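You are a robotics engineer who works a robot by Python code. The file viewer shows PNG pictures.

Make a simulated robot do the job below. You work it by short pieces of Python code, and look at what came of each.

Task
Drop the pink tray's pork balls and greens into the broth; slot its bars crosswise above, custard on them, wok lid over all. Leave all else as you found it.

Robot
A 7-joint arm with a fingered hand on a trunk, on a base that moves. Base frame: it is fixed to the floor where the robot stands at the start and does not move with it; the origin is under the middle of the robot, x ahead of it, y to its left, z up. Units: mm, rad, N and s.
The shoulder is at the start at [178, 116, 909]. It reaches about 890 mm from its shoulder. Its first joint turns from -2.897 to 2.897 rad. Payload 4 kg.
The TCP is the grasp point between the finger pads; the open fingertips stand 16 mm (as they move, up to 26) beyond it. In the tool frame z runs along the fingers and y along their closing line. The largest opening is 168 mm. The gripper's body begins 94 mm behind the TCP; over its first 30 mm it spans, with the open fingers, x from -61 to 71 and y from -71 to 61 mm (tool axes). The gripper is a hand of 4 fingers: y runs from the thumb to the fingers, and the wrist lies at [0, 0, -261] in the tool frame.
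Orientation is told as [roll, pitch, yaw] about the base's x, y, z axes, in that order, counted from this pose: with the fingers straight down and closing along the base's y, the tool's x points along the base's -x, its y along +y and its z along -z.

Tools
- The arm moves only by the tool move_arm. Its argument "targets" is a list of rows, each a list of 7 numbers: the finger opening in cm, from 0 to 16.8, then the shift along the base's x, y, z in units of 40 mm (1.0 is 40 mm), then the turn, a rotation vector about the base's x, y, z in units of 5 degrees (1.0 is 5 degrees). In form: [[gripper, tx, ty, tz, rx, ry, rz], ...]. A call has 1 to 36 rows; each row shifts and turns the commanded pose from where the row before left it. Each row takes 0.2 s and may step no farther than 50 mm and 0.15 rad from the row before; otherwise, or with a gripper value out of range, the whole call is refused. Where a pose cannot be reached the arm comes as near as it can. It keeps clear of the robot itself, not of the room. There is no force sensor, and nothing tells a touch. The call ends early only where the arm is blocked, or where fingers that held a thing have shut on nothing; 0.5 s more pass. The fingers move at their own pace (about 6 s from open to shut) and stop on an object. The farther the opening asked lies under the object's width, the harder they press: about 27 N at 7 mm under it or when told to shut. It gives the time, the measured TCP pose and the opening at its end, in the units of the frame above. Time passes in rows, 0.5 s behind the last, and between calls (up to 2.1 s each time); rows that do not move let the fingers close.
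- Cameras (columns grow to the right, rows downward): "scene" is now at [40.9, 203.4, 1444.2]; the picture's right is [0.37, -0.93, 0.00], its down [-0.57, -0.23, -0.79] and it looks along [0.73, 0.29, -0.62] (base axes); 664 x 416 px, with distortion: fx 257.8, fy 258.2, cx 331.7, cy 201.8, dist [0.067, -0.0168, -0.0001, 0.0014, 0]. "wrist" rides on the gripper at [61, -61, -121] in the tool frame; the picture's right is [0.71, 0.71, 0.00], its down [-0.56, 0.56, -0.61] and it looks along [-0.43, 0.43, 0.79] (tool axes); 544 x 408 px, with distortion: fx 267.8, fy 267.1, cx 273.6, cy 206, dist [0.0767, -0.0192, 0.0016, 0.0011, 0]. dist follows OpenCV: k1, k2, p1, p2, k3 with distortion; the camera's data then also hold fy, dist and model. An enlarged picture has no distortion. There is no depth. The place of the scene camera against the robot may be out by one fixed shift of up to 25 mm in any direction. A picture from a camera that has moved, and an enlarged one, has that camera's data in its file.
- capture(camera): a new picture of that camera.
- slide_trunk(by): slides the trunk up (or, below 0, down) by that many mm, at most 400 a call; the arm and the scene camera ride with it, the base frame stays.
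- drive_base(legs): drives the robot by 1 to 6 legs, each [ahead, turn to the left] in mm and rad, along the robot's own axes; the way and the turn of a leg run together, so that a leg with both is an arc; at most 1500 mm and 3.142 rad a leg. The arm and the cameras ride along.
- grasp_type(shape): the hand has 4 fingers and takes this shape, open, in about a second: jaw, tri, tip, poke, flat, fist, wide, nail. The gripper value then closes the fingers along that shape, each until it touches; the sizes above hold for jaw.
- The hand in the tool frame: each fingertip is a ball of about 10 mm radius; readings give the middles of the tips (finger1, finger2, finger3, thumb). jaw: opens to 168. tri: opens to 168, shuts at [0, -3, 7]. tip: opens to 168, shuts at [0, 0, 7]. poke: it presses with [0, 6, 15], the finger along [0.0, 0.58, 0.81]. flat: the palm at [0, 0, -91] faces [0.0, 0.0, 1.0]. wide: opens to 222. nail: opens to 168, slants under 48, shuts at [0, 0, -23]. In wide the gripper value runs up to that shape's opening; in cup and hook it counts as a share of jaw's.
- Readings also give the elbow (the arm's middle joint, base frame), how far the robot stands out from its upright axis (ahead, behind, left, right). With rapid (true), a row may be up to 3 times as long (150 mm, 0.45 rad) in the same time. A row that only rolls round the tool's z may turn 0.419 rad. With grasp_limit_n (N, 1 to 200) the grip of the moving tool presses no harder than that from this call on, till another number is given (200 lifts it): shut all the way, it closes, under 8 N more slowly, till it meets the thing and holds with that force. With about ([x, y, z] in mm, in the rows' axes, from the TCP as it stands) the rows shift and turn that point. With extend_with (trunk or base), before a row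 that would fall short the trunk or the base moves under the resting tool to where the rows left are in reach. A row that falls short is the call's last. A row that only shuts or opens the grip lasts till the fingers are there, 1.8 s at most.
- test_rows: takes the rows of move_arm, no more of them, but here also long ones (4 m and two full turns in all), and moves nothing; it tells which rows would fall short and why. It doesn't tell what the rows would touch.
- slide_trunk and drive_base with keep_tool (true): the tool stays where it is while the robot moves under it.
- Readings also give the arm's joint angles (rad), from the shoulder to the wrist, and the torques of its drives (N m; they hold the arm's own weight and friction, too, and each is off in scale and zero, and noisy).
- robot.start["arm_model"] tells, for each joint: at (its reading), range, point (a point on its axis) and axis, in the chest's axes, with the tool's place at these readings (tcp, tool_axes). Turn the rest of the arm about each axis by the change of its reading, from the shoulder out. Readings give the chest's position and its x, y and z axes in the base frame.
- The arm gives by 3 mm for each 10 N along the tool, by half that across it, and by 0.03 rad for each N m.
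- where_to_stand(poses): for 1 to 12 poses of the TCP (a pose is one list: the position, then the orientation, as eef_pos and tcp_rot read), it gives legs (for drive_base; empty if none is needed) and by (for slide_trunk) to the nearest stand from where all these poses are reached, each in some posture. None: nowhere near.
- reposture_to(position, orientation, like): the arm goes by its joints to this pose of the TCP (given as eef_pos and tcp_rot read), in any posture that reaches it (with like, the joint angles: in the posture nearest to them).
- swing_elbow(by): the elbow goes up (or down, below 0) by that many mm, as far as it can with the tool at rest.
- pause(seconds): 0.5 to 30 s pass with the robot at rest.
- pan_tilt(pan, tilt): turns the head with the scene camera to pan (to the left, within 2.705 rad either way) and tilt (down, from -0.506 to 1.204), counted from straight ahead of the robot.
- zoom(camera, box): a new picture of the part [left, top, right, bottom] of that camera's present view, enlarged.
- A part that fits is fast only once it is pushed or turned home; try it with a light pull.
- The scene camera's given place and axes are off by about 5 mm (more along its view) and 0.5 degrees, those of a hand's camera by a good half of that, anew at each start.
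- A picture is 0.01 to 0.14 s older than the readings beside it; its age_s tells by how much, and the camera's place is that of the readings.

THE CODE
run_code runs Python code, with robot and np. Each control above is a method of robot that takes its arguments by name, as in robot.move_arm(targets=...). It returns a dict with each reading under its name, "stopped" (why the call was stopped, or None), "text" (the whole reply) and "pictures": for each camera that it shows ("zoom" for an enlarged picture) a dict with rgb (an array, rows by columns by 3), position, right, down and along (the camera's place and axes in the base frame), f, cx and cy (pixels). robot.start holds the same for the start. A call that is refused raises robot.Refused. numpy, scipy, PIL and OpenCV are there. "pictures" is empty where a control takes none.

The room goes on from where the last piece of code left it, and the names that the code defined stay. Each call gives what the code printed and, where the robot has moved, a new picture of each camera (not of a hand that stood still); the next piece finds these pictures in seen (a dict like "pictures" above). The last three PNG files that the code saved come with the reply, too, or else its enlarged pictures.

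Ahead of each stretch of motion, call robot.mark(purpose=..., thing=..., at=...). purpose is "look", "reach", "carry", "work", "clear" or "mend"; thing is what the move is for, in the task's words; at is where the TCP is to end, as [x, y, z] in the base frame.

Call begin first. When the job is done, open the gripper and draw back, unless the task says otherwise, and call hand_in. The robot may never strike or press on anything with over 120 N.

Request:
begin()

```text
The code runs in /workdir/runs/start0.
time_s: 0.0
eef_pos: [302.9, 239.4, 1127.2]
tcp_rot: [0.002, 0.001, 0.001]
opening: 167.9
shape: jaw
fingertips: [[93.4, 0.2, 6.6], [0.9, 93.1, 6.5], [-93.5, -0.3, 6.7], [0.2, -92.6, 6.8]]
joint angles: [-0.777, -0.002, -0.415, 1.58, 0.0, 1.977, -0.792]
joint torques: [0.34, 0.08, -1.62, -5.61, 0.02, 0.1, -0.03]
elbow: [128.4, 64.1, 1241.1]
trunk travel left (down, up): [-472.0, 118.0]
robot x, y, heading: [-0.7, -1.4, 0.001]
stands out: [408.0, 255.0, 345.0, 267.0]
chest position: [0.2, -0.7, 988.0]
chest axes: [[1.0, 0.0, 0.0], [0.0, 1.0, -0.0001], [0.0, 0.0001, 1.0]]
head pan, tilt: [0.379, 0.667]
at 0 s; pictures: scene, wrist
```

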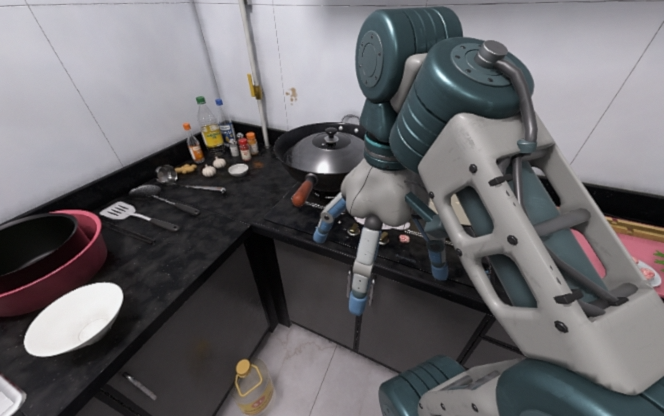

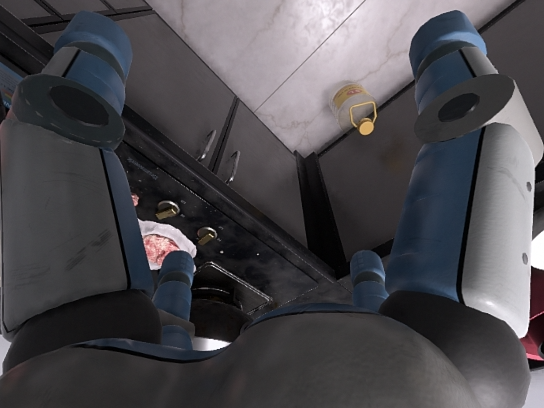

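```python
s=robot.start
for k,v in s.items():
    if k not in('pictures','text'): print(k,v)
for c,p in s['pictures'].items():
    print(c,{k:v for k,v in p.items() if k!='rgb'})
print([m for m in dir(robot) if not m.startswith('_')])
r=robot.zoom(camera='scene',box=[250,100,480,280])
r=robot.zoom(camera='scene',box=[520,190,664,320])
```

```text
stopped None
time_s 0.0
eef_pos [302.9, 239.4, 1127.2]
tcp_rot [0.002, 0.001, 0.001]
opening 167.9
shape jaw
fingertips [[93.4, 0.2, 6.6], [0.9, 93.1, 6.5], [-93.5, -0.3, 6.7], [0.2, -92.6, 6.8]]
joint angles [-0.777, -0.002, -0.415, 1.58, 0.0, 1.977, -0.792]
joint torques [0.34, 0.08, -1.62, -5.61, 0.02, 0.1, -0.03]
elbow [128.4, 64.1, 1241.1]
trunk travel left (down, up) [-472.0, 118.0]
robot x, y, heading [-0.7, -1.4, 0.001]
stands out [408.0, 255.0, 345.0, 267.0]
chest position [0.2, -0.7, 988.0]
chest axes [[1.0, 0.0, 0.0], [0.0, 1.0, -0.0001], [0.0, 0.0001, 1.0]]
head pan, tilt [0.379, 0.667]
arm_model {'at': [-0.77632, -0.00209, -0.41609, 1.57987, 0.0, 1.97781, -0.79255], 'range': [[-2.86234, 2.86234], [-2.35619, 2.35619], [-1.46608, 2.05949], [0.03491, 2.56563], [-1.46608, 1.46608], [-2.00713, 2.00713], [-3.00197, 3.00197]], 'point': [[60.0, -0.1, -159.7], [178.4, 116.2, -79.7], [178.4, 116.2, 0.1], [126.4, 64.8, 254.5], [254.5, 191.1, 371.3], [303.5, 239.4, 400.9], [303.5, 239.4, 330.9]], 'axis': [[0.0, 0.0001, -1.0], [0.0, 0.0001, -1.0], [-0.7021, 0.7121, 0.0001], [-0.7021, 0.7121, 0.0001], [0.2819, 0.2781, -0.9183], [-0.7021, 0.7121, 0.0001], [0.0, 0.0002, -1.0]], 'slides': [False, False, False, False, False, False, False], 'tcp': [303.5, 239.5, 140.1], 'tool_axes': [[-1.0, -0.0001, 0.0], [-0.0001, 1.0, 0.0002], [0.0, 0.0002, -1.0]]}
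scene {'position': array([  40.9,  203.4, 1444.2]), 'right': array([ 3.695e-01, -9.292e-01,  1.000e-04]), 'down': array([-0.5749, -0.2287, -0.7857]), 'along': array([ 0.7301,  0.2902, -0.6187]), 'f': 257.8, 'cx': 331.7, 'cy': 201.8, 'fy': 258.2, 'dist': array([ 0.067 , -0.0168, -0.0001,  0.0014,  0.    ]), 'model': 'radial', 'age_s': 0.02}
wrist {'position': array([ 242.9,  180.2, 1248.5]), 'right': array([-0.7072,  0.7071, -0.0014]), 'down': array([0.5576, 0.5588, 0.6139]), 'along': array([ 0.4348,  0.4333, -0.7894]), 'f': 267.8, 'cx': 273.6, 'cy': 206.0, 'fy': 267.1, 'dist': array([ 0.0767, -0.0192,  0.0016,  0.0011,  0.    ]), 'model': 'radial', 'age_s': 0.027}
['Refused', 'start']
at 0 s; pictures: 002_zoom.png, 003_zoom.png
```

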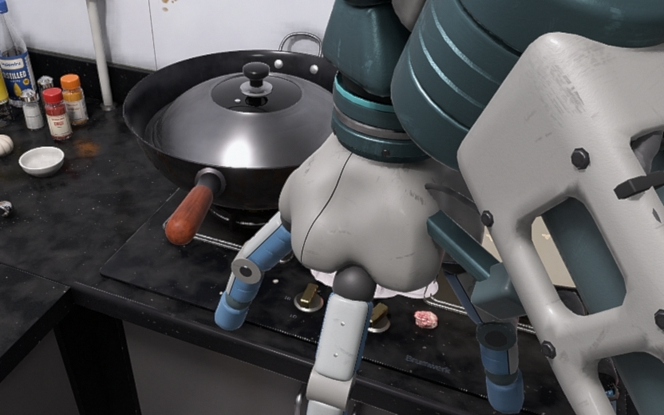

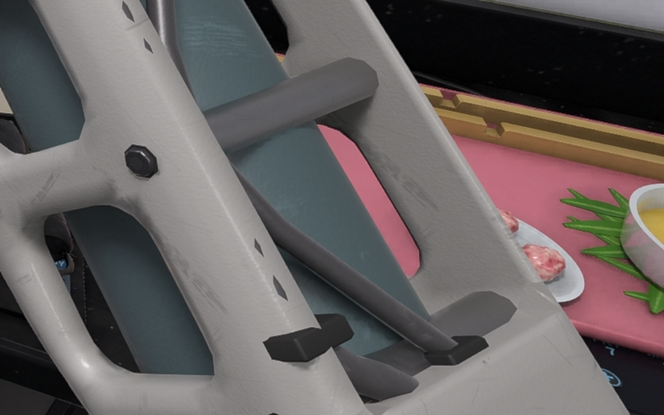

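```python
robot.mark(purpose="look", thing="pink tray", at=[303,239,1127])
r=robot.pan_tilt(pan=-0.45,tilt=0.65)
print(r['text'])
for c,p in r['pictures'].items():
    print(c,{k:v for k,v in p.items() if k!='rgb'})
```

```text
time_s: 1.6
eef_pos: [302.9, 239.4, 1127.2]
tcp_rot: [0.002, 0.001, 0.001]
opening: 167.9
shape: jaw
fingertips: [[93.4, 0.2, 6.6], [0.9, 93.1, 6.5], [-93.5, -0.3, 6.7], [0.2, -92.6, 6.8]]
joint angles: [-0.777, -0.002, -0.415, 1.58, 0.0, 1.977, -0.792]
joint torques: [0.28, 0.11, -1.58, -5.62, 0.03, 0.09, -0.04]
elbow: [128.4, 64.1, 1241.1]
trunk travel left (down, up): [-472.0, 118.0]
robot x, y, heading: [-0.7, -1.4, 0.001]
stands out: [408.0, 255.0, 345.0, 267.0]
chest position: [0.2, -0.7, 988.0]
chest axes: [[1.0, 0.0, 0.0], [0.0, 1.0, -0.0001], [0.0, 0.0001, 1.0]]
head pan, tilt: [-0.452, 0.649]
at 2 s; pictures: scene, wrist
```

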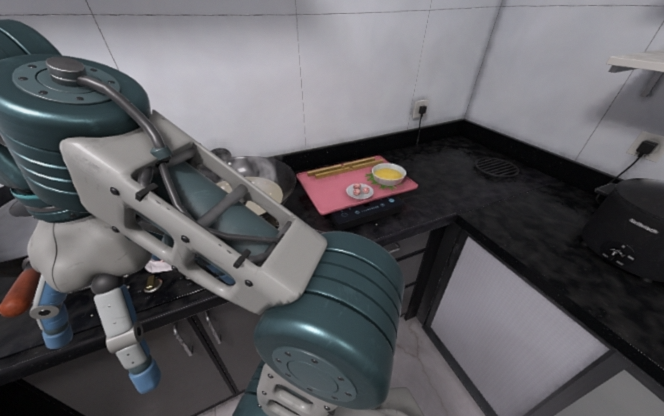

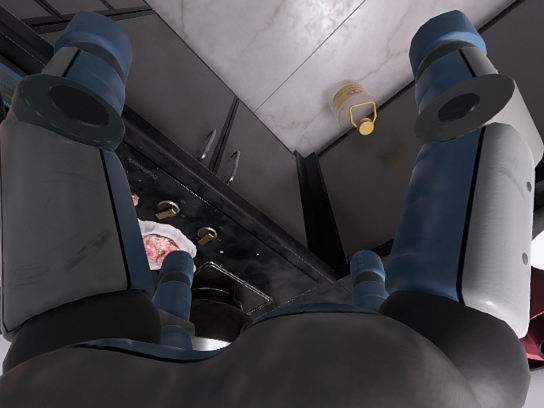

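```python
for c,p in seen.items():
    print(c,{k:v for k,v in p.items() if k!='rgb'})
S0=robot.start['pictures']['scene']; W0=robot.start['pictures']['wrist']
S1=seen['scene']
Z1=robot.zoom(camera='scene',box=[290,140,430,228])['pictures']['zoom']
print({k:v for k,v in Z1.items() if k!='rgb'})
Z2=robot.zoom(camera='scene',box=[180,130,320,230])['pictures']['zoom']
Z3=robot.zoom(camera='wrist',box=[110,150,300,350])['pictures']['zoom']
```

```text
scene {'position': array([  38.5,  115.4, 1446.1]), 'right': array([-4.367e-01, -8.996e-01,  1.000e-04]), 'down': array([-0.5442,  0.264 , -0.7964]), 'along': array([ 0.7164, -0.3478, -0.6048]), 'f': 257.8, 'cx': 331.7, 'cy': 201.8, 'fy': 258.2, 'dist': array([ 0.067 , -0.0168, -0.0001,  0.0014,  0.    ]), 'model': 'radial', 'age_s': 0.036}
wrist {'position': array([ 242.9,  180.2, 1248.4]), 'right': array([-0.7072,  0.707 , -0.0014]), 'down': array([0.5576, 0.5588, 0.6139]), 'along': array([ 0.4348,  0.4333, -0.7894]), 'f': 267.8, 'cx': 273.6, 'cy': 206.0, 'fy': 267.1, 'dist': array([ 0.0767, -0.0192,  0.0016,  0.0011,  0.    ]), 'model': 'radial', 'age_s': 0.043}
{'position': array([  38.5,  115.4, 1446.1]), 'right': array([-4.367e-01, -8.996e-01,  1.000e-04]), 'down': array([-0.5442,  0.264 , -0.7964]), 'along': array([ 0.7164, -0.3478, -0.6048]), 'f': 1222.1, 'cx': 200.2, 'cy': 291.0, 'age_s': 0.036}
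at 2 s; pictures: 006_zoom.png, 007_zoom.png, 008_zoom.png
```

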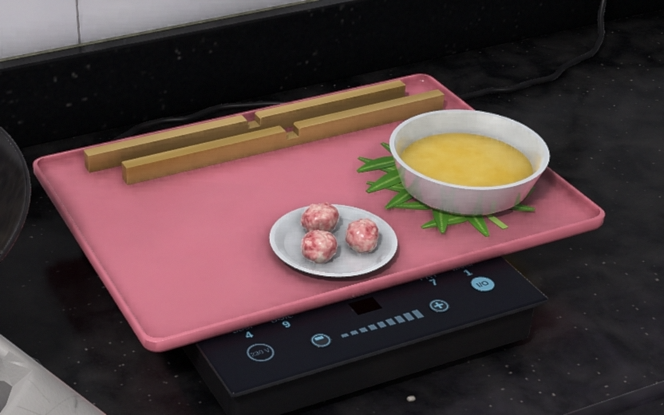

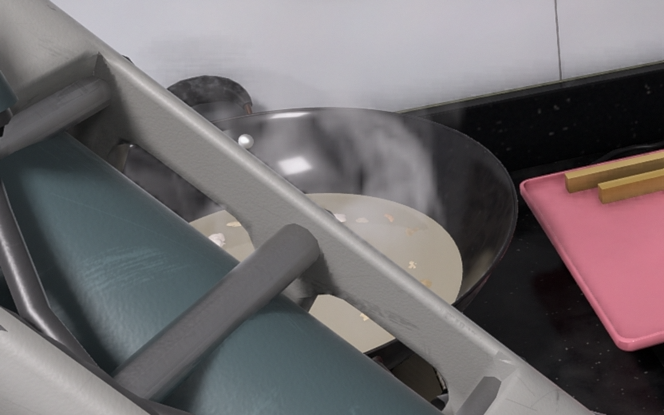

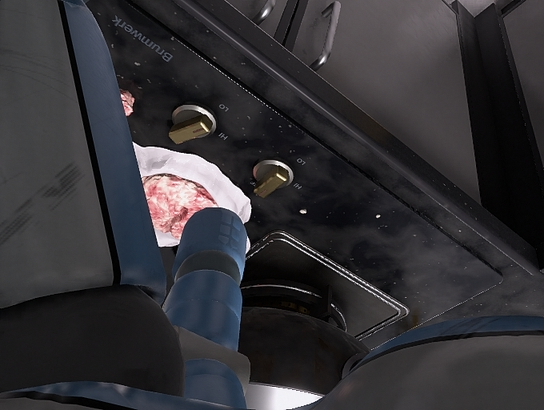

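```python
Z4=robot.zoom(camera='scene',box=[340,160,420,210])['pictures']['zoom']
Z5=robot.zoom(camera='scene',box=[302,145,392,190])['pictures']['zoom']
from PIL import Image
import cv2
def big(p,name,box=None,k=2):
    im=Image.fromarray(p['rgb'])
    if box: im=im.crop(box)
    im.resize((int(im.width*k),int(im.height*k)),Image.LANCZOS).save(name)
big(Z4,'a.png');big(Z5,'b.png')
print(Z4['rgb'].shape,Z5['rgb'].shape)
```

```text
(415, 664, 3) (415, 664, 3)
at 2 s; pictures: a.png, b.png
```

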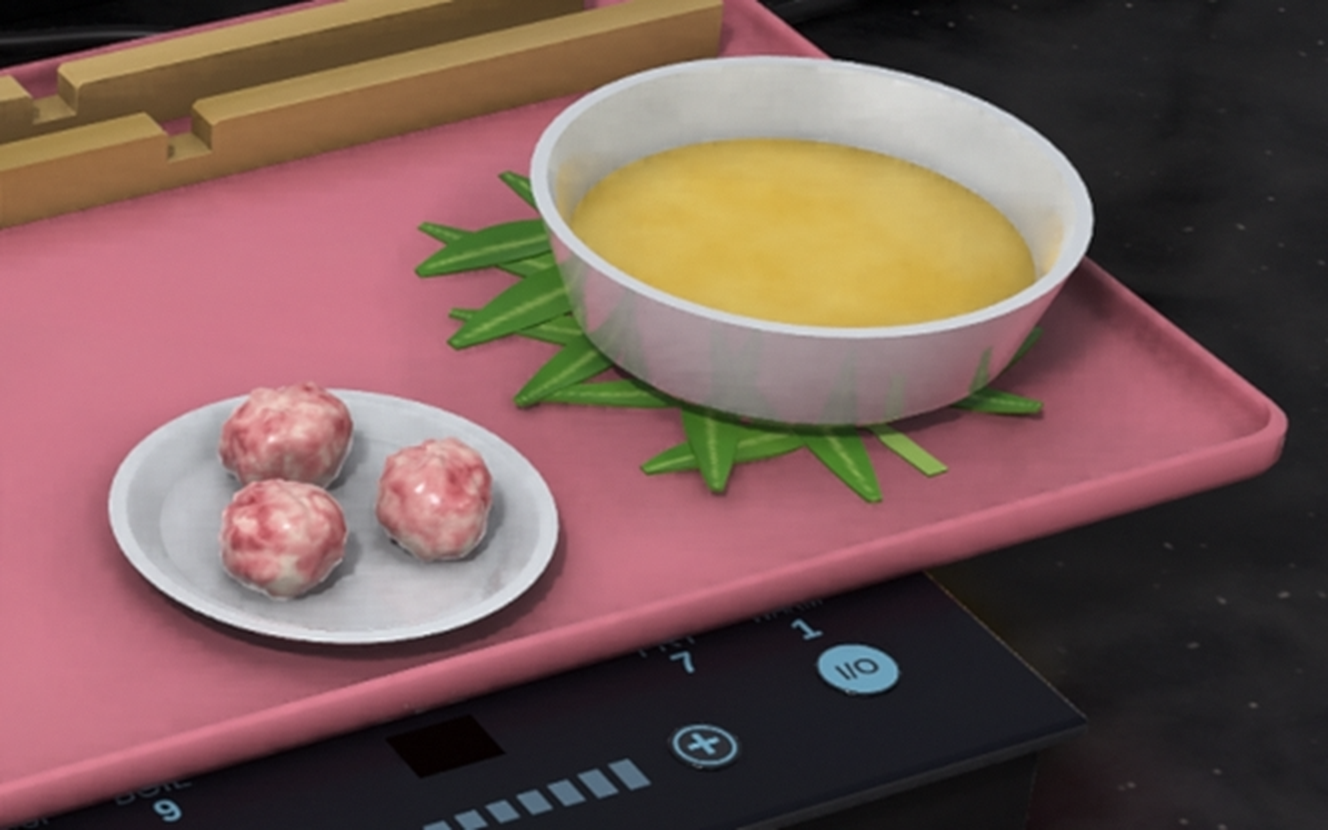

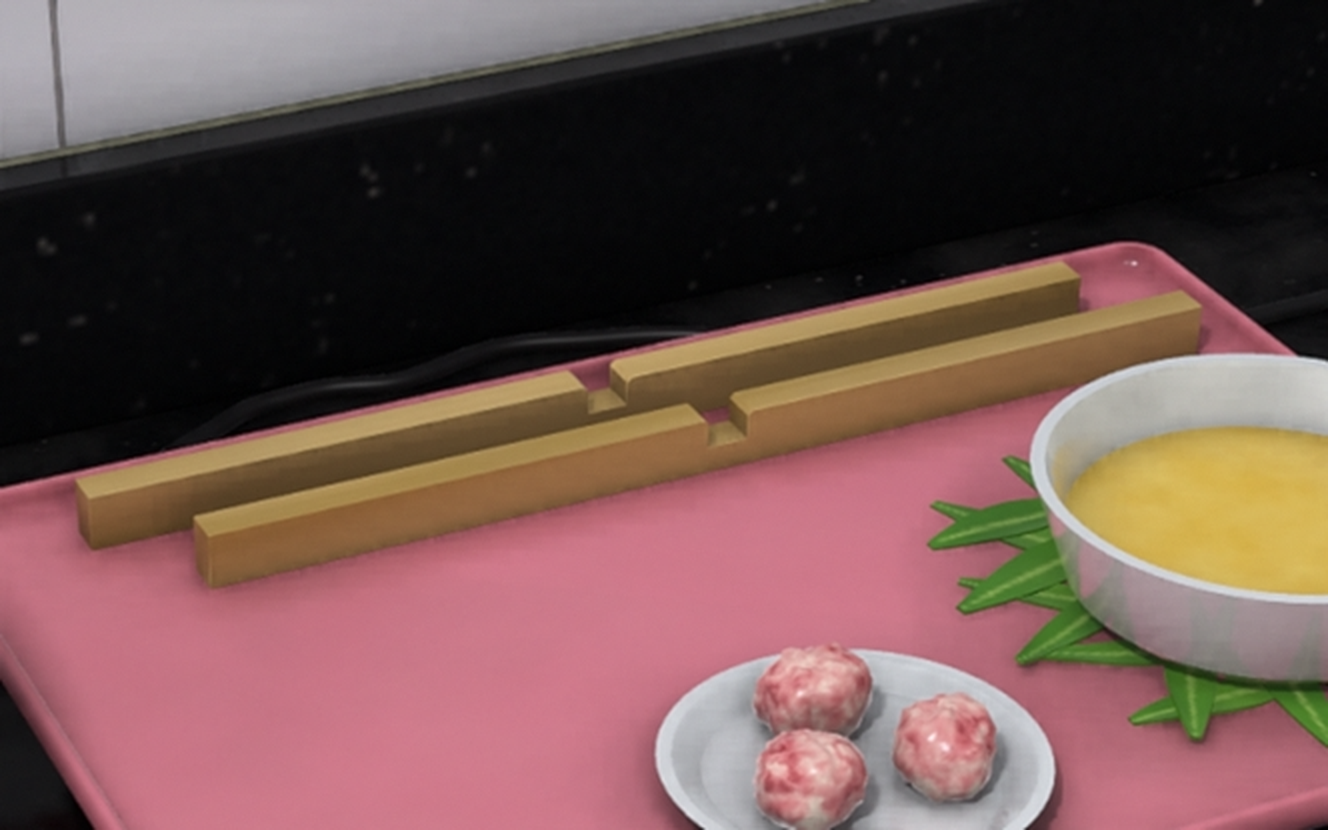

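```python
import os,json
from scipy.spatial.transform import Rotation as Rot
from scipy.optimize import least_squares
np.set_printoptions(precision=3,suppress=True,linewidth=160)
print(os.listdir('.'))
print(Image.open('002_zoom.png').info)
def Kof(p): return np.array([[p['f'],0,p['cx']],[0,p.get('fy',p['f']),p['cy']],[0,0,1.]])
def Dof(p): return np.array(p['dist'],float) if p.get('dist') is not None else np.zeros(5)
def Rof(p): return np.array([p['right'],p['down'],p['along']],float)
def ray(p,uv):
    n=cv2.undistortPoints(np.array([[uv]],float),Kof(p),Dof(p))[0,0]
    d=Rof(p).T@np.array([n[0],n[1],1.]); return np.array(p['position'],float),d/np.linalg.norm(d)
def onz(p,uv,z):
    o,d=ray(p,uv); return o+d*(z-o[2])/d[2]
def proj(p,X):
    X=np.atleast_2d(np.array(X,float)); c=(X-p['position'])@Rof(p).T
    return cv2.projectPoints(c,np.zeros(3),np.zeros(3),Kof(p),Dof(p))[0][:,0]
def tri(*obs):
    A=np.zeros((3,3));b=np.zeros(3);rs=[]
    for p,uv in obs:
        o,d=ray(p,uv);M=np.eye(3)-np.outer(d,d);A+=M;b+=M@o;rs.append((o,M))
    X=np.linalg.solve(A,b); return X,np.array([np.linalg.norm(M@(X-o)) for o,M in rs])
```

```text
['now.json', '.link', '.new', 'a.png', '.mark', '.shown', 'printed.txt', 'pics', 'b.png']
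Traceback (most recent call last):
  File "code5", line 7, in <module>
    print(Image.open('002_zoom.png').info)
          ~~~~~~~~~~^^^^^^^^^^^^^^^^
FileNotFoundError: [Errno 2] No such file or directory: '002_zoom.png'
at 2 s; pictures: none, as the robot has not moved
```

```python
print(os.listdir('pics'))
def Kof(p): return np.array([[p['f'],0,p['cx']],[0,p.get('fy',p['f']),p['cy']],[0,0,1.]])
def Dof(p): return np.array(p['dist'],float) if p.get('dist') is not None else np.zeros(5)
def Rof(p): return np.array([p['right'],p['down'],p['along']],float)
def ray(p,uv):
    n=cv2.undistortPoints(np.array([[uv]],float),Kof(p),Dof(p))[0,0]
    d=Rof(p).T@np.array([n[0],n[1],1.]); return np.array(p['position'],float),d/np.linalg.norm(d)
def onz(p,uv,z):
    o,d=ray(p,uv); return o+d*(z-o[2])/d[2]
def proj(p,X):
    X=np.atleast_2d(np.array(X,float)); c=(X-p['position'])@Rof(p).T
    return cv2.projectPoints(c,np.zeros(3),np.zeros(3),Kof(p),Dof(p))[0][:,0]
def tri(*obs):
    A=np.zeros((3,3));b=np.zeros(3);rs=[]
    for p,uv in obs:
        o,d=ray(p,uv);M=np.eye(3)-np.outer(d,d);A+=M;b+=M@o;rs.append((o,M))
    X=np.linalg.solve(A,b); return X,np.array([np.linalg.norm(M@(X-o)) for o,M in rs])
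print(Image.open('pics/002_zoom.png').info)
```

```text
['001_scene.png', '007_zoom.json', '005_wrist.json', '008_zoom.png', '000_scene.png', '003_zoom.json', '002_zoom.json', '000_wrist.json', '000_scene.json', '005_wrist.png', '001_wrist.json', '007_zoom.png', '005_scene.png', '010_zoom.json', '001_wrist.png', '008_zoom.json', '009_zoom.png', '005_scene.json', '000_wrist.png', '006_zoom.json', '006_zoom.png', '010_zoom.png', '003_zoom.png', '009_zoom.json', '002_zoom.png', '001_scene.json']
{}
at 2 s; pictures: none, as the robot has not moved
```

```python
print(open('pics/002_zoom.json').read())
def loadpic(n):
    d=json.load(open(f'pics/{n}.json')); 
    d={k:(np.array(v) if isinstance(v,list) else v) for k,v in d.items()}
    d['rgb']=np.array(Image.open(f'pics/{n}.png').convert('RGB')); return d
Za=loadpic('002_zoom');Zb=loadpic('003_zoom')
print('knobL',tri((Za,(309,297)),(Z3,(273,180))))
print('stray ball',tri((Za,(426,319)),(Z3,(121,102))))
print('speck',tri((Za,(275,282)),(Z3,(303,212))))
print('notch',tri((Zb,(495,131)),(Z1,(291,131))))
print('ball',tri((Zb,(543,263)),(Z1,(363,235))),tri((Zb,(543,263)),(Z1,(319,245))))
print('leaf',tri((Zb,(561,200)),(Z1,(357,171))))
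```

```text
{"position": [40.9, 203.4, 1444.2], "right": [0.3695, -0.9292, 0.0001], "down": [-0.5749, -0.2287, -0.7857], "along": [0.7301, 0.2902, -0.6187], "f": 600.9, "cx": 257.5, "cy": 234.1, "age_s": 0.02}
knobL (array([604.467, 352.938, 871.962]), array([6.692, 6.692]))
stray ball (array([501.614, 199.315, 991.014]), array([5.222, 5.222]))
speck (array([650.42 , 418.734, 838.916]), array([5.614, 5.614]))
notch (array([ 875.967, -382.031,  893.252]), array([1.837, 1.837]))
ball (array([ 697.982, -346.436,  900.693]), array([2.455, 2.455])) (array([ 498.674, -179.177, 1066.479]), array([0.991, 0.991]))
leaf (array([ 813.233, -414.088,  878.121]), array([2.869, 2.869]))
at 2 s; pictures: none, as the robot has not moved
```

```python
for n,uv in dict(tFL=(150,345),tFR=(603,215),tBR=(425,74),tBL=(34,162),plate=(333,242),bowl=(468,195)).items(): print(n,onz(Z1,uv,885))
for n,uv in dict(b1L=(87,151),b1R=(403,82),b2L=(124,164),b2R=(441,92)).items(): print(n,onz(Z1,uv,905))
for uv in [(0,375),(200,303),(330,252),(457,215),(664,378),(300,175),(465,135)]: print('counter',uv,onz(S1,uv,820))
for uv in [(252,222),(60,416),(480,305)]: print('counter0',uv,onz(S0,uv,820))
for uv in [(320,108),(450,122),(517,195),(470,305),(125,143)]: print('wok',onz(Z2,uv,950))
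print('lid knob',onz(Za,(256,70),1030))
def topview(p,z,x0,x1,y0,y1,res=2.,name='top.png',grid=100):
    xs=np.arange(x1,x0,-res);ys=np.arange(y1,y0,-res)
    X,Y=np.meshgrid(xs,ys,indexing='ij');P=np.stack([X.ravel(),Y.ravel(),np.full(X.size,z)],1)
    c=(P-p['position'])@Rof(p).T
    uv=proj(p,P); bad=(c[:,2]<1)|(np.hypot(c[:,0],c[:,1])>1.7*c[:,2]); uv[bad]=-10
    uv=uv.reshape(X.shape+(2,)).astype(np.float32)
    im=cv2.remap(p['rgb'],uv[...,0],uv[...,1],cv2.INTER_CUBIC).copy()
    if grid:
        for x in np.arange(np.ceil(x0/grid)*grid,x1,grid):
            r=int((x1-x)/res);cv2.line(im,(0,r),(im.shape[1],r),(0,255,255),1);cv2.putText(im,str(int(x)),(2,r-2),0,.4,(255,255,0))
        for y in np.arange(np.ceil(y0/grid)*grid,y1,grid):
            c_=int((y1-y)/res);cv2.line(im,(c_,0),(c_,im.shape[0]),(0,255,255),1);cv2.putText(im,str(int(y)),(c_+2,12),0,.4,(255,255,0))
    if name: Image.fromarray(im).save(name)
    return im
topview(S1,820,-300,1200,-1300,900,name='a.png',grid=200);topview(S0,820,-300,1200,-700,1500,name='b.png',grid=200);
```

```text
tFL [ 661.232 -146.901  885.   ]
tFR [ 651.206 -552.295  885.   ]
tBR [ 925.735 -562.897  885.   ]
tBL [ 936.297 -157.555  885.   ]
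plate [ 715.088 -331.378  885.   ]
bowl [ 725.058 -469.967  885.   ]
b1L [ 901.595 -195.11   905.   ]
b1R [ 889.552 -510.743  905.   ]
b2L [ 867.89  -215.392  905.   ]
b2R [ 857.348 -531.557  905.   ]
counter (0, 375) [548.681 629.745 820.   ]
counter (200, 303) [538.051 255.294 820.   ]
counter (330, 252) [ 544.604 -124.259  820.   ]
counter (457, 215) [ 504.754 -626.981  820.   ]
counter (664, 378) [ -49.278 -594.123  820.   ]
counter (300, 175) [1029.252 -201.886  820.   ]
counter (465, 135) [ 1022.411 -1235.855   820.   ]
counter0 (252, 222) [565.828 715.879 820.   ]
counter0 (60, 416) [ -3.192 727.888 820.   ]
counter0 (480, 305) [522.682 -11.162 820.   ]
wok [1056.405    4.212  950.   ]
wok [ 971.682 -103.349  950.   ]
wok [ 816.19 -116.75  950.  ]
wok [682.698 -31.884 950.   ]
wok [1064.753  183.729  950.   ]
lid knob [ 949.152  567.218 1030.   ]
at 2 s; pictures: a.png, b.png
```

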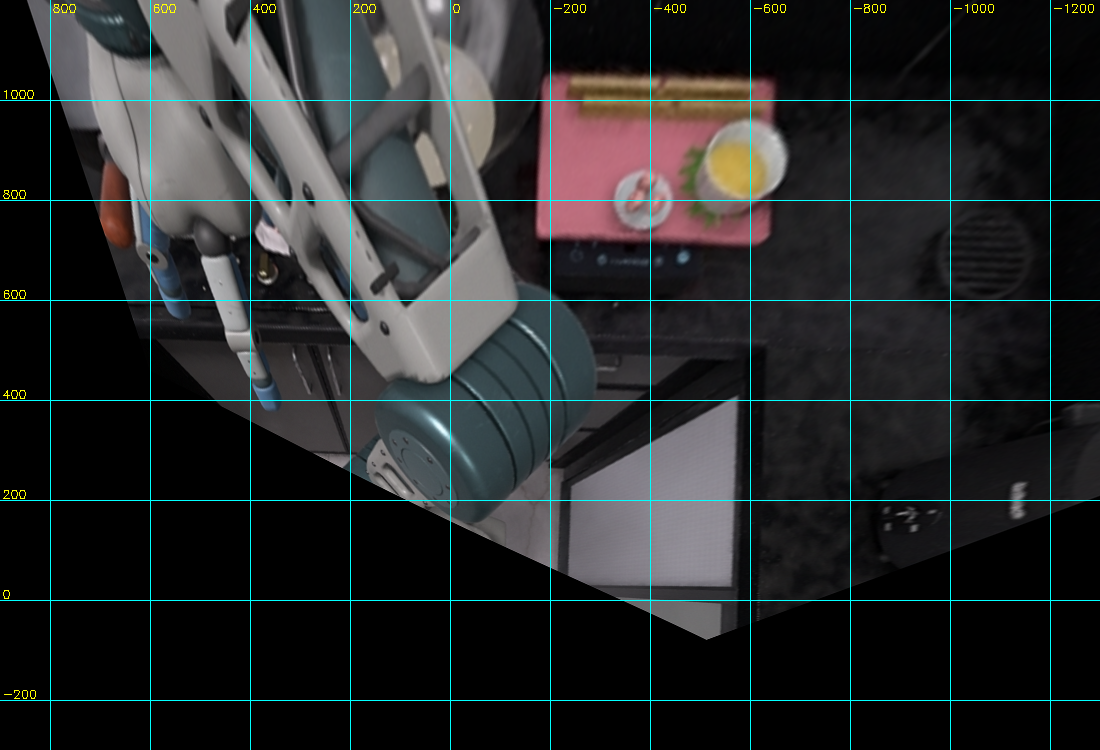

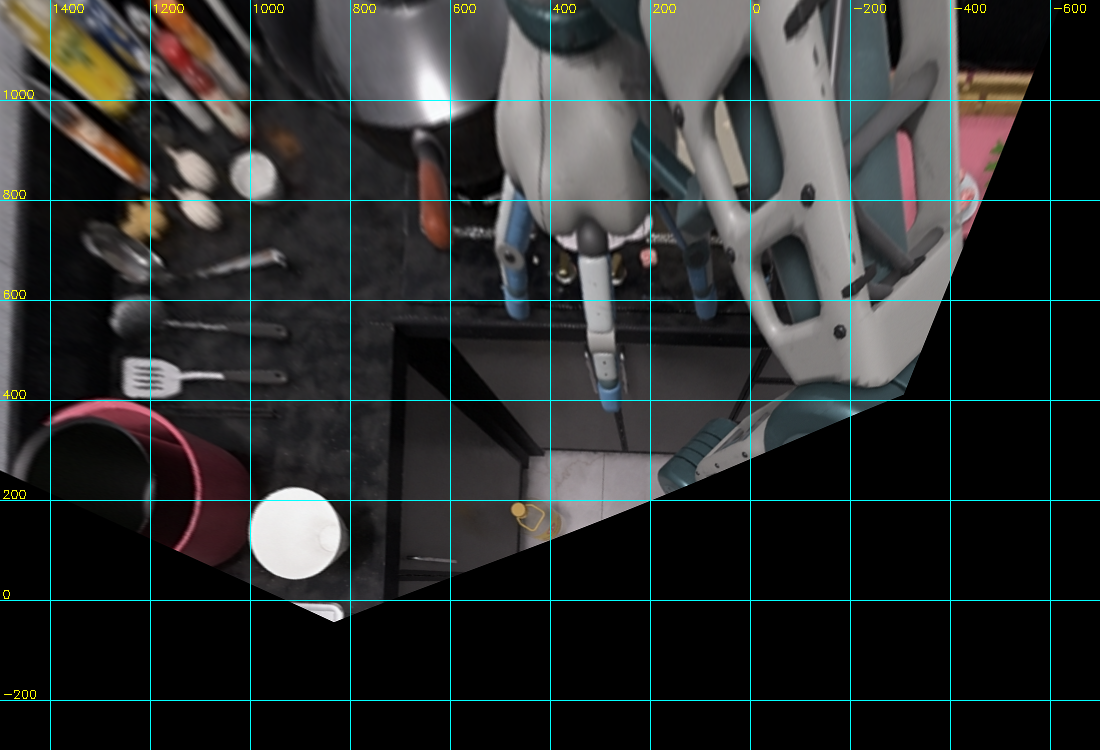

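```python
Zh=robot.zoom(camera='scene',box=[0,210,200,410])['pictures']['zoom']
R0=np.diag([-1.,1,-1])
def Rtool(rpy): return Rot.from_euler('xyz',rpy).as_matrix()@R0
def rpy_of(R): return Rot.from_matrix(R@R0.T).as_euler('xyz')
def tips(r): return np.array(r['eef_pos'])+np.array(r['fingertips'])@Rtool(r['tcp_rot']).T
def draw(p,pts=(),name='a.png',k=2,lines=(),box=None):
    im=cv2.resize(p['rgb'],None,fx=k,fy=k,interpolation=cv2.INTER_CUBIC)
    f=lambda X:((proj(p,X)+.5)*k-.5)
    if len(pts):
        for u in f(pts): cv2.drawMarker(im,tuple(int(round(x)) for x in u),(0,255,0),cv2.MARKER_CROSS,10,1)
    for L in lines:
        cv2.polylines(im,[np.round(f(L)*16).astype(np.int32)],False,(0,255,255),1,cv2.LINE_AA,4)
    if box: im=im[box[1]*k:box[3]*k,box[0]*k:box[2]*k]
    Image.fromarray(im).save(name)
draw(Zh,tips(s),'a.png');draw(Za,tips(s),'b.png');draw(W0,tips(s),'c.png')
print(robot.where_to_stand(poses=[[725,-470,900,0,0,0],[895,-353,900,0,0,0],[860,90,930,0,0,0],[860,90,1080,0,0,0],[715,-330,900,0,0,0]]))
print(onz(S0,(255,400),0))
```

```text
{'stopped': None, 'text': 'legs: [[0.0, -0.588], [270.4, 0.0], [0.0, 0.326]]\nby: 100.0', 'legs': [[0.0, -0.588], [270.4, 0.0], [0.0, 0.326]], 'by': 100.0, 'pictures': {}}
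[277.692 670.311   0.   ]
at 2 s; pictures: scene, wrist, a.png, b.png, c.png
```

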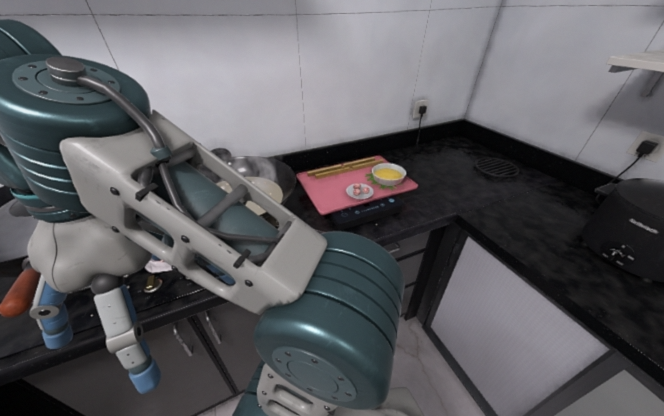

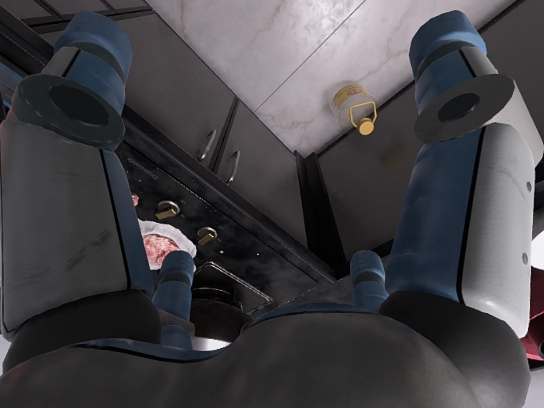

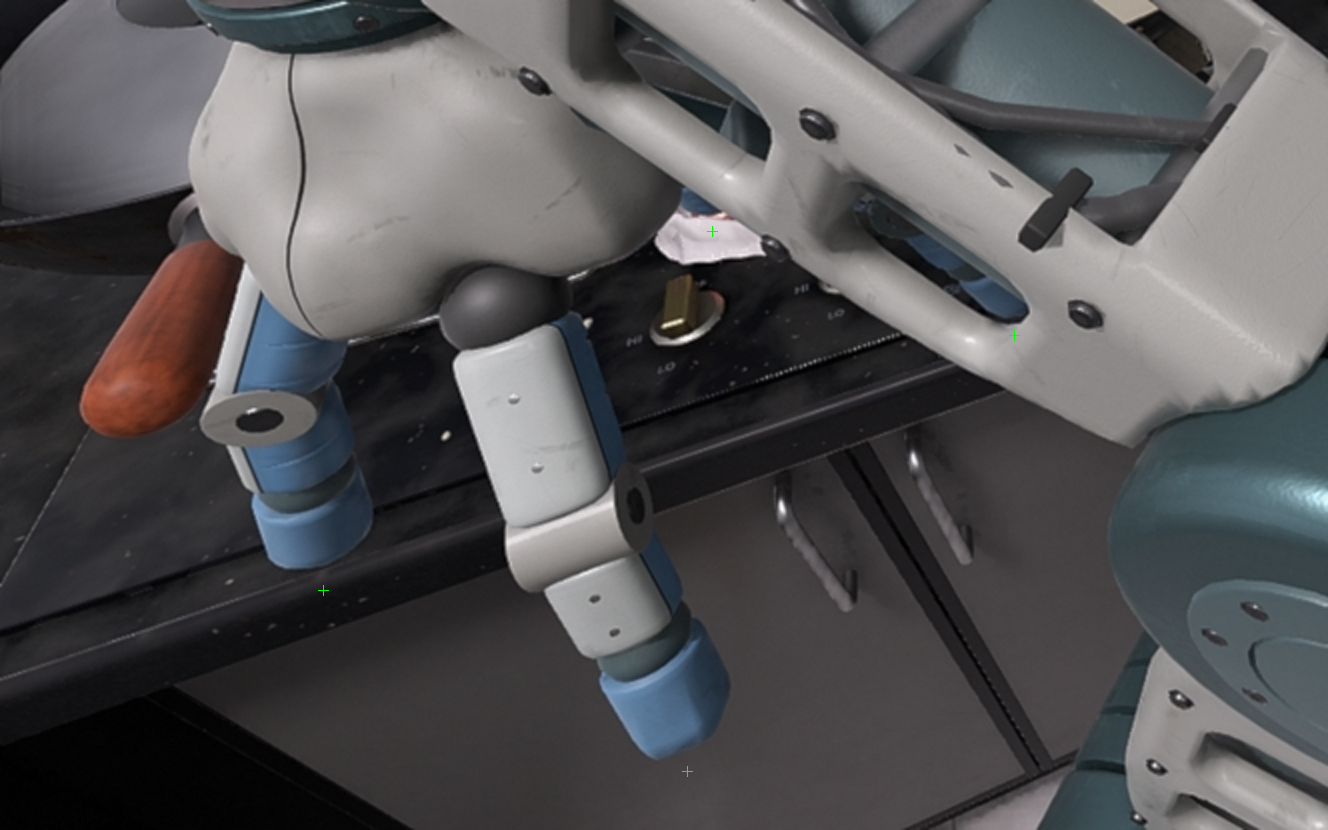

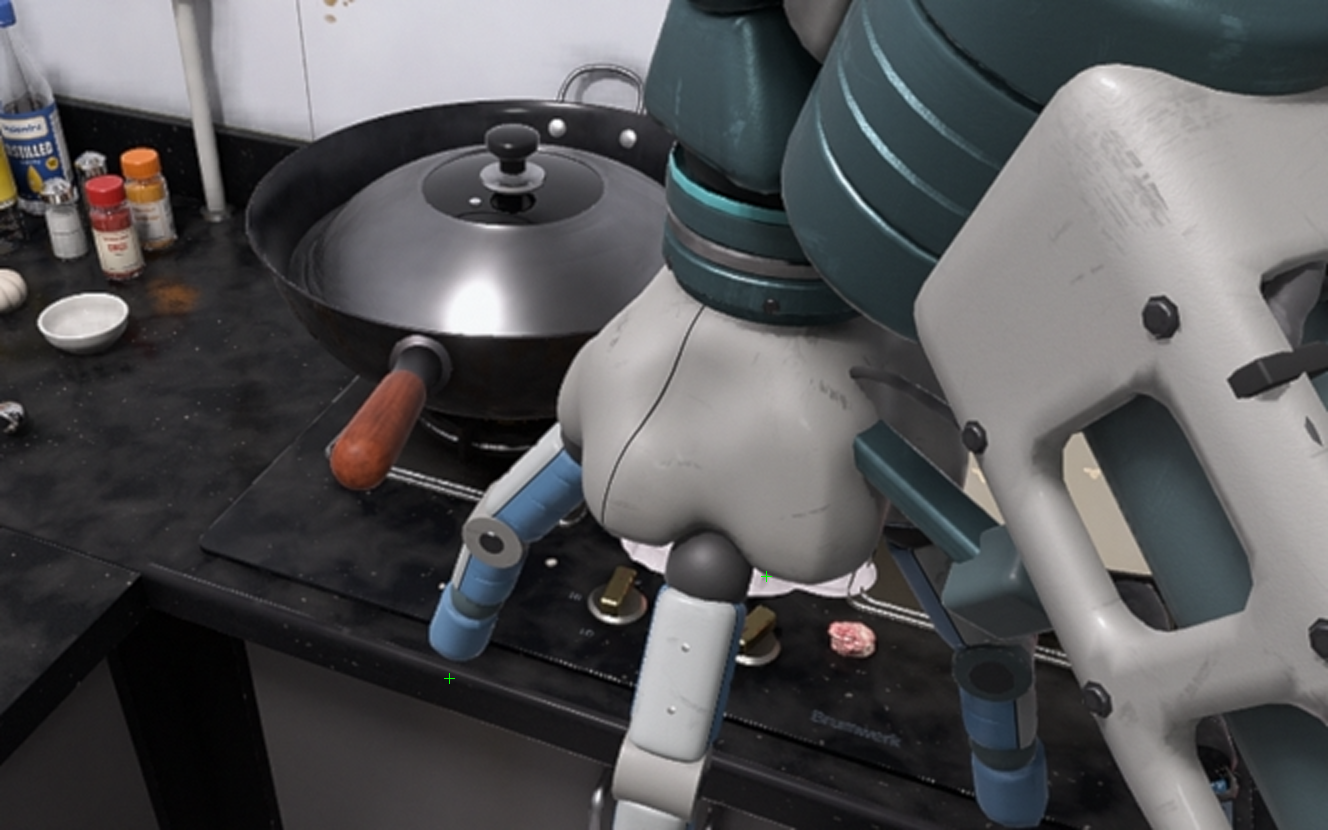

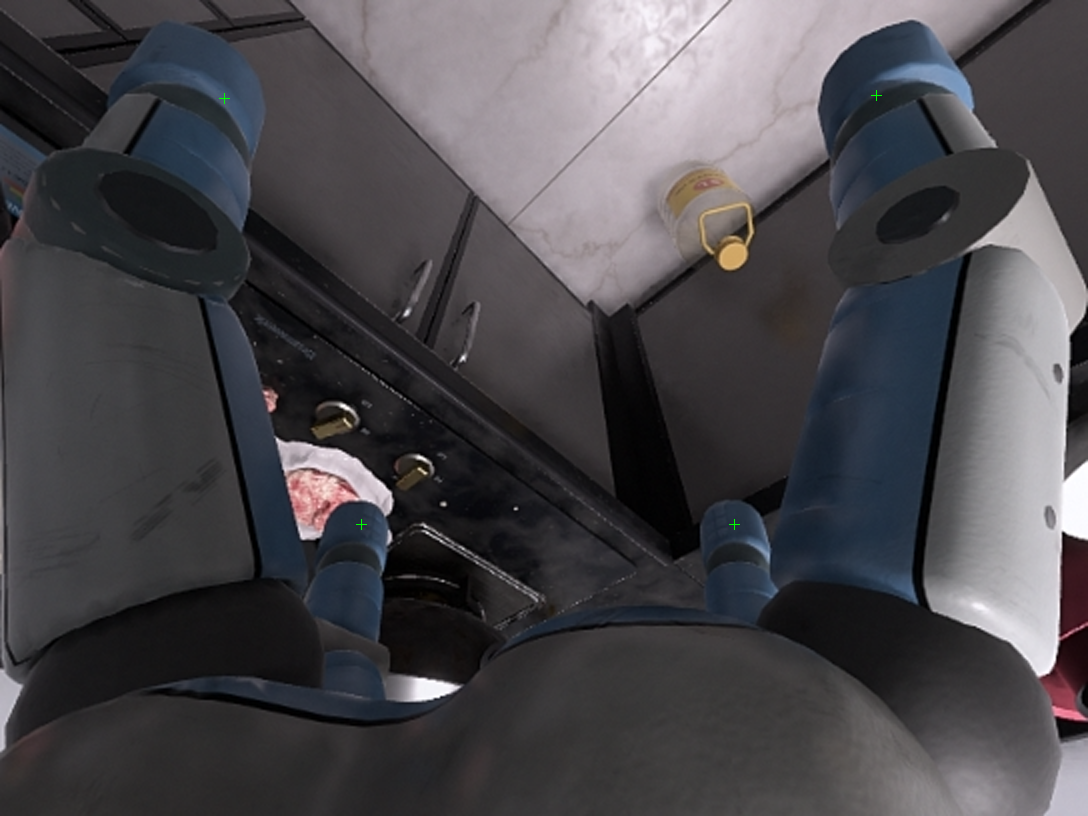

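```python
def shifted(p,d):
    q=dict(p);q['position']=np.array(p['position'])+d;return q
T=tips(s)
ob=[(Zh,(316/2,537/2),T[1]),(Zh,(672/2,715/2),T[0]),(Zh,(1005/2,300/2),T[3]),(Za,(458/2,635/2),T[1]),(Za,(1011/2,795/2),T[3]),(S0,(357,306),T[0])]
def res(d):
    out=[]
    for p,uv,X in ob:
        o,v=ray(shifted(p,d),uv);out+=list(np.cross(X-o,v))
    for a,b in [((309,302),(273,174)),((275,282),(303,212)),((221,293),(378,215))]:
        o,v=ray(shifted(Za,d),a);o2,v2=ray(Z3,b);n=np.cross(v,v2);out.append((o-o2)@n/np.linalg.norm(n))
    return out
f=least_squares(res,np.zeros(3));print(f.x,f.fun);DS=f.x
robot.mark(purpose="look", thing="floor before the stove", at=[303,239,1127])
r=robot.pan_tilt(pan=-0.9,tilt=1.2)
```

```text
[-10.054   0.399  -9.619] [-0.396 -0.224 -0.497  0.476  0.228  0.362 -0.214  2.037  0.014  1.218 -1.227  0.549 -1.299 -1.771 -0.802  0.821 -1.673  0.277 -1.31  -2.473  0.978]
at 3 s; pictures: scene, wrist
```

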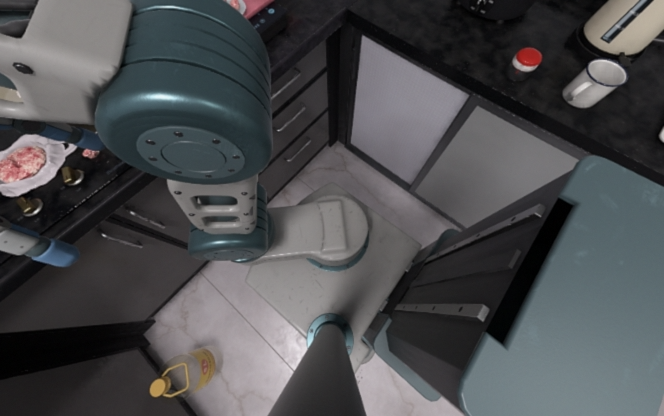

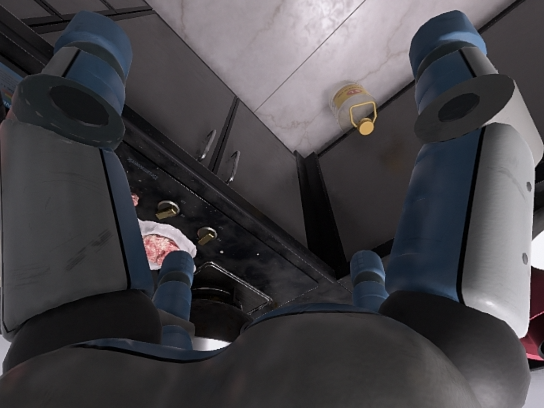

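```python
S2=shifted(seen['scene'],DS)
for z in (680,760):
  print([onz(S2,uv,z)[:2].round() for uv in [(245,280),(333,183),(420,245),(360,365),(329,332),(335,235)]])
print('floor',[onz(S2,uv,0)[:2].round() for uv in [(335,143),(275,195),(205,263),(153,320),(410,193),(460,232),(200,365)]])
print('inner corner R',tri((S2,(347,10)),(shifted(S1,DS),(457,214))))
print('knobL',tri((S2,(31,207)),(shifted(Za,DS),(309,302)),(Z3,(273,174)),(shifted(Zh,DS),(344,159))))
print('counter',[onz(S2,uv,820)[:2].round() for uv in [(347,10),(590,143),(272,65),(140,180),(0,292)]])
print('handle',tri((S2,(103,235)),(shifted(Zh,DS),(391,248)),(W0,(229,182))),tri((S2,(140,247)),(shifted(Zh,DS),(423,303)),(W0,(237,152))))
AM=s['arm_model'];Q0=np.array(AM['at']);QR=np.array(AM['range']);AP=np.array(AM['point']);AX=np.array(AM['axis']);AX/=np.linalg.norm(AX,axis=1)[:,None]
def fk(q,full=False):
    R=np.eye(3);t=np.zeros(3);pts=[]
    for i in range(7):
        pts.append(R@AP[i]+t)
        Ri=Rot.from_rotvec(AX[i]*(q[i]-Q0[i])).as_matrix()
        t=t+R@(AP[i]-Ri@AP[i]);R=R@Ri
    p=R@np.array(AM['tcp'])+t;Rt=R@np.array(AM['tool_axes']).T
    return (p,Rt,np.array(pts)) if full else (p,Rt)
def Rz(a): return Rot.from_euler('z',a,degrees=True).as_matrix()
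def Rx(a): return Rot.from_euler('x',a,degrees=True).as_matrix()
def Ry(a): return Rot.from_euler('y',a,degrees=True).as_matrix()
def ik(P,R,stand,q0=None,n=8):
    Rc=Rz(np.degrees(stand[2]));p=Rc.T@(np.array(P,float)-[stand[0],stand[1],stand[3]]);Rt=Rc.T@R
    rng=np.random.default_rng(0);best=None
    for k in range(n):
        qi=np.array(q0) if (q0 is not None and k==0) else rng.uniform(QR[:,0]*.6,QR[:,1]*.6)
        qi=np.clip(qi,QR[:,0]+1e-3,QR[:,1]-1e-3)
        def f(q):
            a,b=fk(q);return np.r_[a-p,200*Rot.from_matrix(b@Rt.T).as_rotvec(),0.3*(q-qi)]
        o=least_squares(f,qi,bounds=(QR[:,0],QR[:,1]),max_nfev=60);e=np.linalg.norm(o.fun[:6])
        if best is None or e<best[0]:best=(e,o.x)
        if e<0.5:break
    return round(best[0],1),best[1]
Z1s=shifted(Z1,DS);Z2s=shifted(Z2,DS)
for st in [(225,-150,-0.262,1106),(225,-150,-0.588,1106),(225,-100,-0.42,1106)]:
    print(st)
    for P,R in [((715,-470,900),R0),((715,-470,1000),R0),((885,-353,890),R0),((885,-353,1080),R0),((830,90,930),R0),((830,90,1080),R0),((850,-220,890),Rx(-45)@R0),((850,-520,890),Rx(45)@R0),((800,-370,1220),R0),((740,-370,1220),R0)]:
        print(P,ik(P,R,st,n=3))
```

```text
[array([184., 207.]), array([ 178., -155.]), array([-125., -156.]), array([-160.,  172.]), array([-63., 165.]), array([ 74., -32.])]
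[array([160., 196.]), array([ 154., -125.]), array([-114., -125.]), array([-145.,  165.]), array([-59., 159.]), array([ 62., -16.])]
floor [array([ 539., -637.]), array([ 593., -141.]), array([613., 365.]), array([600., 689.]), array([ -15., -638.]), array([-348., -608.]), array([283., 675.])]
inner corner R (array([ 558.935, -722.761,  730.216]), array([2.771, 2.771]))
knobL (array([648.506, 370.275, 804.718]), array([3.815, 3.026, 3.512, 2.172]))
counter [array([ 478., -605.]), array([-291., -576.]), array([ 510., -288.]), array([500., 177.]), array([504., 495.])]
handle (array([610.121, 371.036, 633.085]), array([2.204, 4.778, 2.965])) (array([576.53 , 360.253, 521.591]), array([2.627, 1.495, 1.398]))
(225, -150, -0.262, 1106)
(715, -470, 900) (np.float64(0.0), array([ 0.895, -0.762,  0.491,  1.79 ,  0.   ,  0.86 , -1.966]))
(715, -470, 1000) (np.float64(0.0), array([-0.656,  1.155,  0.969,  0.602,  1.466,  1.571,  2.486]))
(885, -353, 890) (np.float64(0.0), array([-0.441,  0.486,  1.401,  0.17 ,  1.466,  1.571,  2.94 ]))
(885, -353, 1080) (np.float64(0.0), array([ 0.196, -0.21 ,  0.621,  0.927, -0.012,  1.593, -1.807]))
(830, 90, 930) (np.float64(0.0), array([-0.223, -0.641,  0.671,  1.372,  0.   ,  1.098, -0.969]))
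(830, 90, 1080) (np.float64(0.0), array([-0.256, -0.56 ,  0.586,  0.984, -0.243,  1.571, -0.774]))
(850, -220, 890) (np.float64(0.0), array([-0.299, -0.421,  0.904,  1.538,  1.079,  0.767, -1.876]))
(850, -520, 890) (np.float64(82.3), array([ 0.576,  0.052,  1.251,  0.718, -1.346,  1.019, -1.119]))
(800, -370, 1220) (np.float64(0.1), array([ 0.123, -0.012,  0.446,  0.688, -0.   ,  2.007, -1.943]))
(740, -370, 1220) (np.float64(0.0), array([ 0.361, -0.3  ,  0.163,  1.097, -0.001,  1.882, -1.892]))
(225, -150, -0.588, 1106)
(715, -470, 900) (np.float64(0.0), array([ 0.4  , -0.586,  0.438,  1.877,  0.   ,  0.827, -1.972]))
(715, -470, 1000) (np.float64(0.0), array([-1.038,  1.178,  0.969,  0.602,  1.466,  1.571,  2.518]))
(885, -353, 890) (np.float64(0.0), array([-0.77 ,  0.449,  1.401,  0.17 ,  1.466,  1.571,  2.979]))
(885, -353, 1080) (np.float64(0.0), array([-0.073, -0.329,  0.663,  0.858, -0.004,  1.621, -1.754]))
(830, 90, 930) (np.float64(0.0), array([-0.508, -0.715,  0.76 ,  1.22 ,  0.   ,  1.163, -0.937]))
(830, 90, 1080) (np.float64(0.0), array([-0.779, -0.336,  0.587,  0.983, -0.154,  1.572, -0.889]))
(850, -220, 890) (np.float64(0.0), array([-0.62 , -0.461,  0.961,  1.427,  1.14 ,  0.815, -1.929]))
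(850, -520, 890) (np.float64(78.6), array([ 0.228,  0.05 ,  1.257,  0.713, -1.36 ,  1.007, -1.087]))
(800, -370, 1220) (np.float64(0.5), array([-0.244, -0.003,  0.451,  0.682, -0.   ,  2.007, -1.911]))
(740, -370, 1220) (np.float64(0.0), array([ 0.106, -0.46 ,  0.198,  1.052, -0.001,  1.892, -1.804]))
(225, -100, -0.42, 1106)
(715, -470, 900) (np.float64(0.0), array([-0.764,  1.155,  1.364,  0.207,  1.466,  1.571,  2.436]))
(715, -470, 1000) (np.float64(0.0), array([-0.59 ,  0.949,  0.969,  0.602,  1.466,  1.571,  2.466]))
(885, -353, 890) (np.float64(0.0), array([-0.337,  0.219,  1.401,  0.17 ,  1.466,  1.571,  2.945]))
(885, -353, 1080) (np.float64(0.0), array([ 0.097, -0.21 ,  0.734,  0.739, -0.002,  1.67 , -1.877]))
(830, 90, 930) (np.float64(0.0), array([-0.246, -0.736,  0.649,  1.41 ,  0.   ,  1.083, -1.009]))
(830, 90, 1080) (np.float64(0.0), array([-0.388, -0.552,  0.489,  1.137,  0.002,  1.516, -1.053]))
(850, -220, 890) (np.float64(0.0), array([-0.343, -0.48 ,  0.89 ,  1.562,  1.055,  0.726, -1.892]))
(850, -520, 890) (np.float64(98.5), array([ 0.444,  0.052,  1.249,  0.695, -1.269,  1.025, -1.199]))
(800, -370, 1220) (np.float64(6.8), array([ 0.021, -0.   ,  0.511,  0.596, -0.   ,  2.007, -2.011]))
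(740, -370, 1220) (np.float64(0.0), array([ 0.282, -0.31 ,  0.268,  0.955, -0.001,  1.918, -1.963]))
at 3 s; pictures: none, as the robot has not moved
```

```python
robot.mark(purpose="look", thing="headroom over the stove", at=[303,239,1127])
r=robot.pan_tilt(pan=0.1,tilt=0.05)
```

```text
at 5 s; pictures: scene, wrist
```

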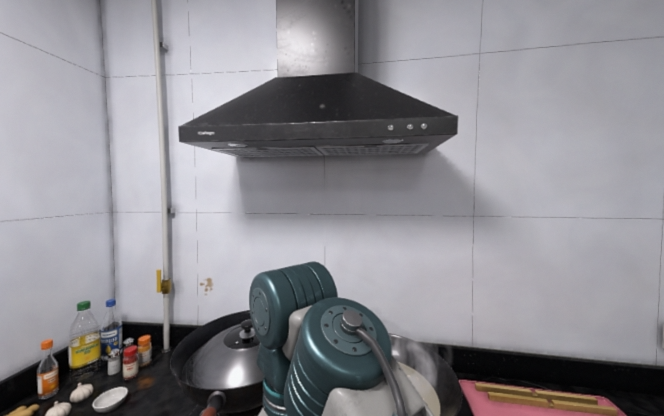

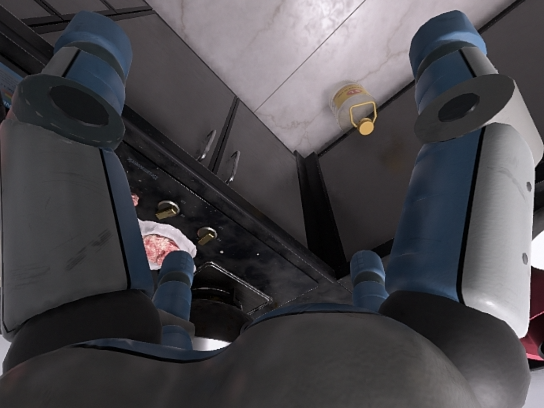

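```python
S3=shifted(seen['scene'],DS);print(S3['position'])
def onx(p,uv,x):
    o,d=ray(p,uv); return o+d*(x-o[0])/d[0]
print('stain',tri((S3,(207,285)),(shifted(S0,DS),(293,95))))
for xw in (1100,1160):
    a=onx(S3,(240,157),xw);b=onx(S3,(423,154),xw);print(a,b,onz(S3,(179,141),a[2]),onz(S3,(457,134),b[2]))
Zl=shifted(robot.zoom(camera='scene',box=[160,295,290,416])['pictures']['zoom'],DS)
Zw=shifted(robot.zoom(camera='scene',box=[370,316,530,416])['pictures']['zoom'],DS)
print('wrist top',onx(S3,(300,263),330))
```

```text
[  49.046  175.399 1507.181]
stain (array([1186.346,  868.462, 1057.688]), array([2.209, 2.209]))
[1100.     663.738 1637.764] [1100.     -77.344 1640.359] [ 742.726  669.923 1637.764] [ 730.871  -67.093 1640.359]
[1160.     691.618 1645.219] [1160.     -91.773 1647.962] [ 782.329  698.156 1645.219] [ 769.797  -80.937 1647.962]
wrist top [ 330.     238.735 1423.999]
at 5 s; pictures: 018_zoom.png, 019_zoom.png
```

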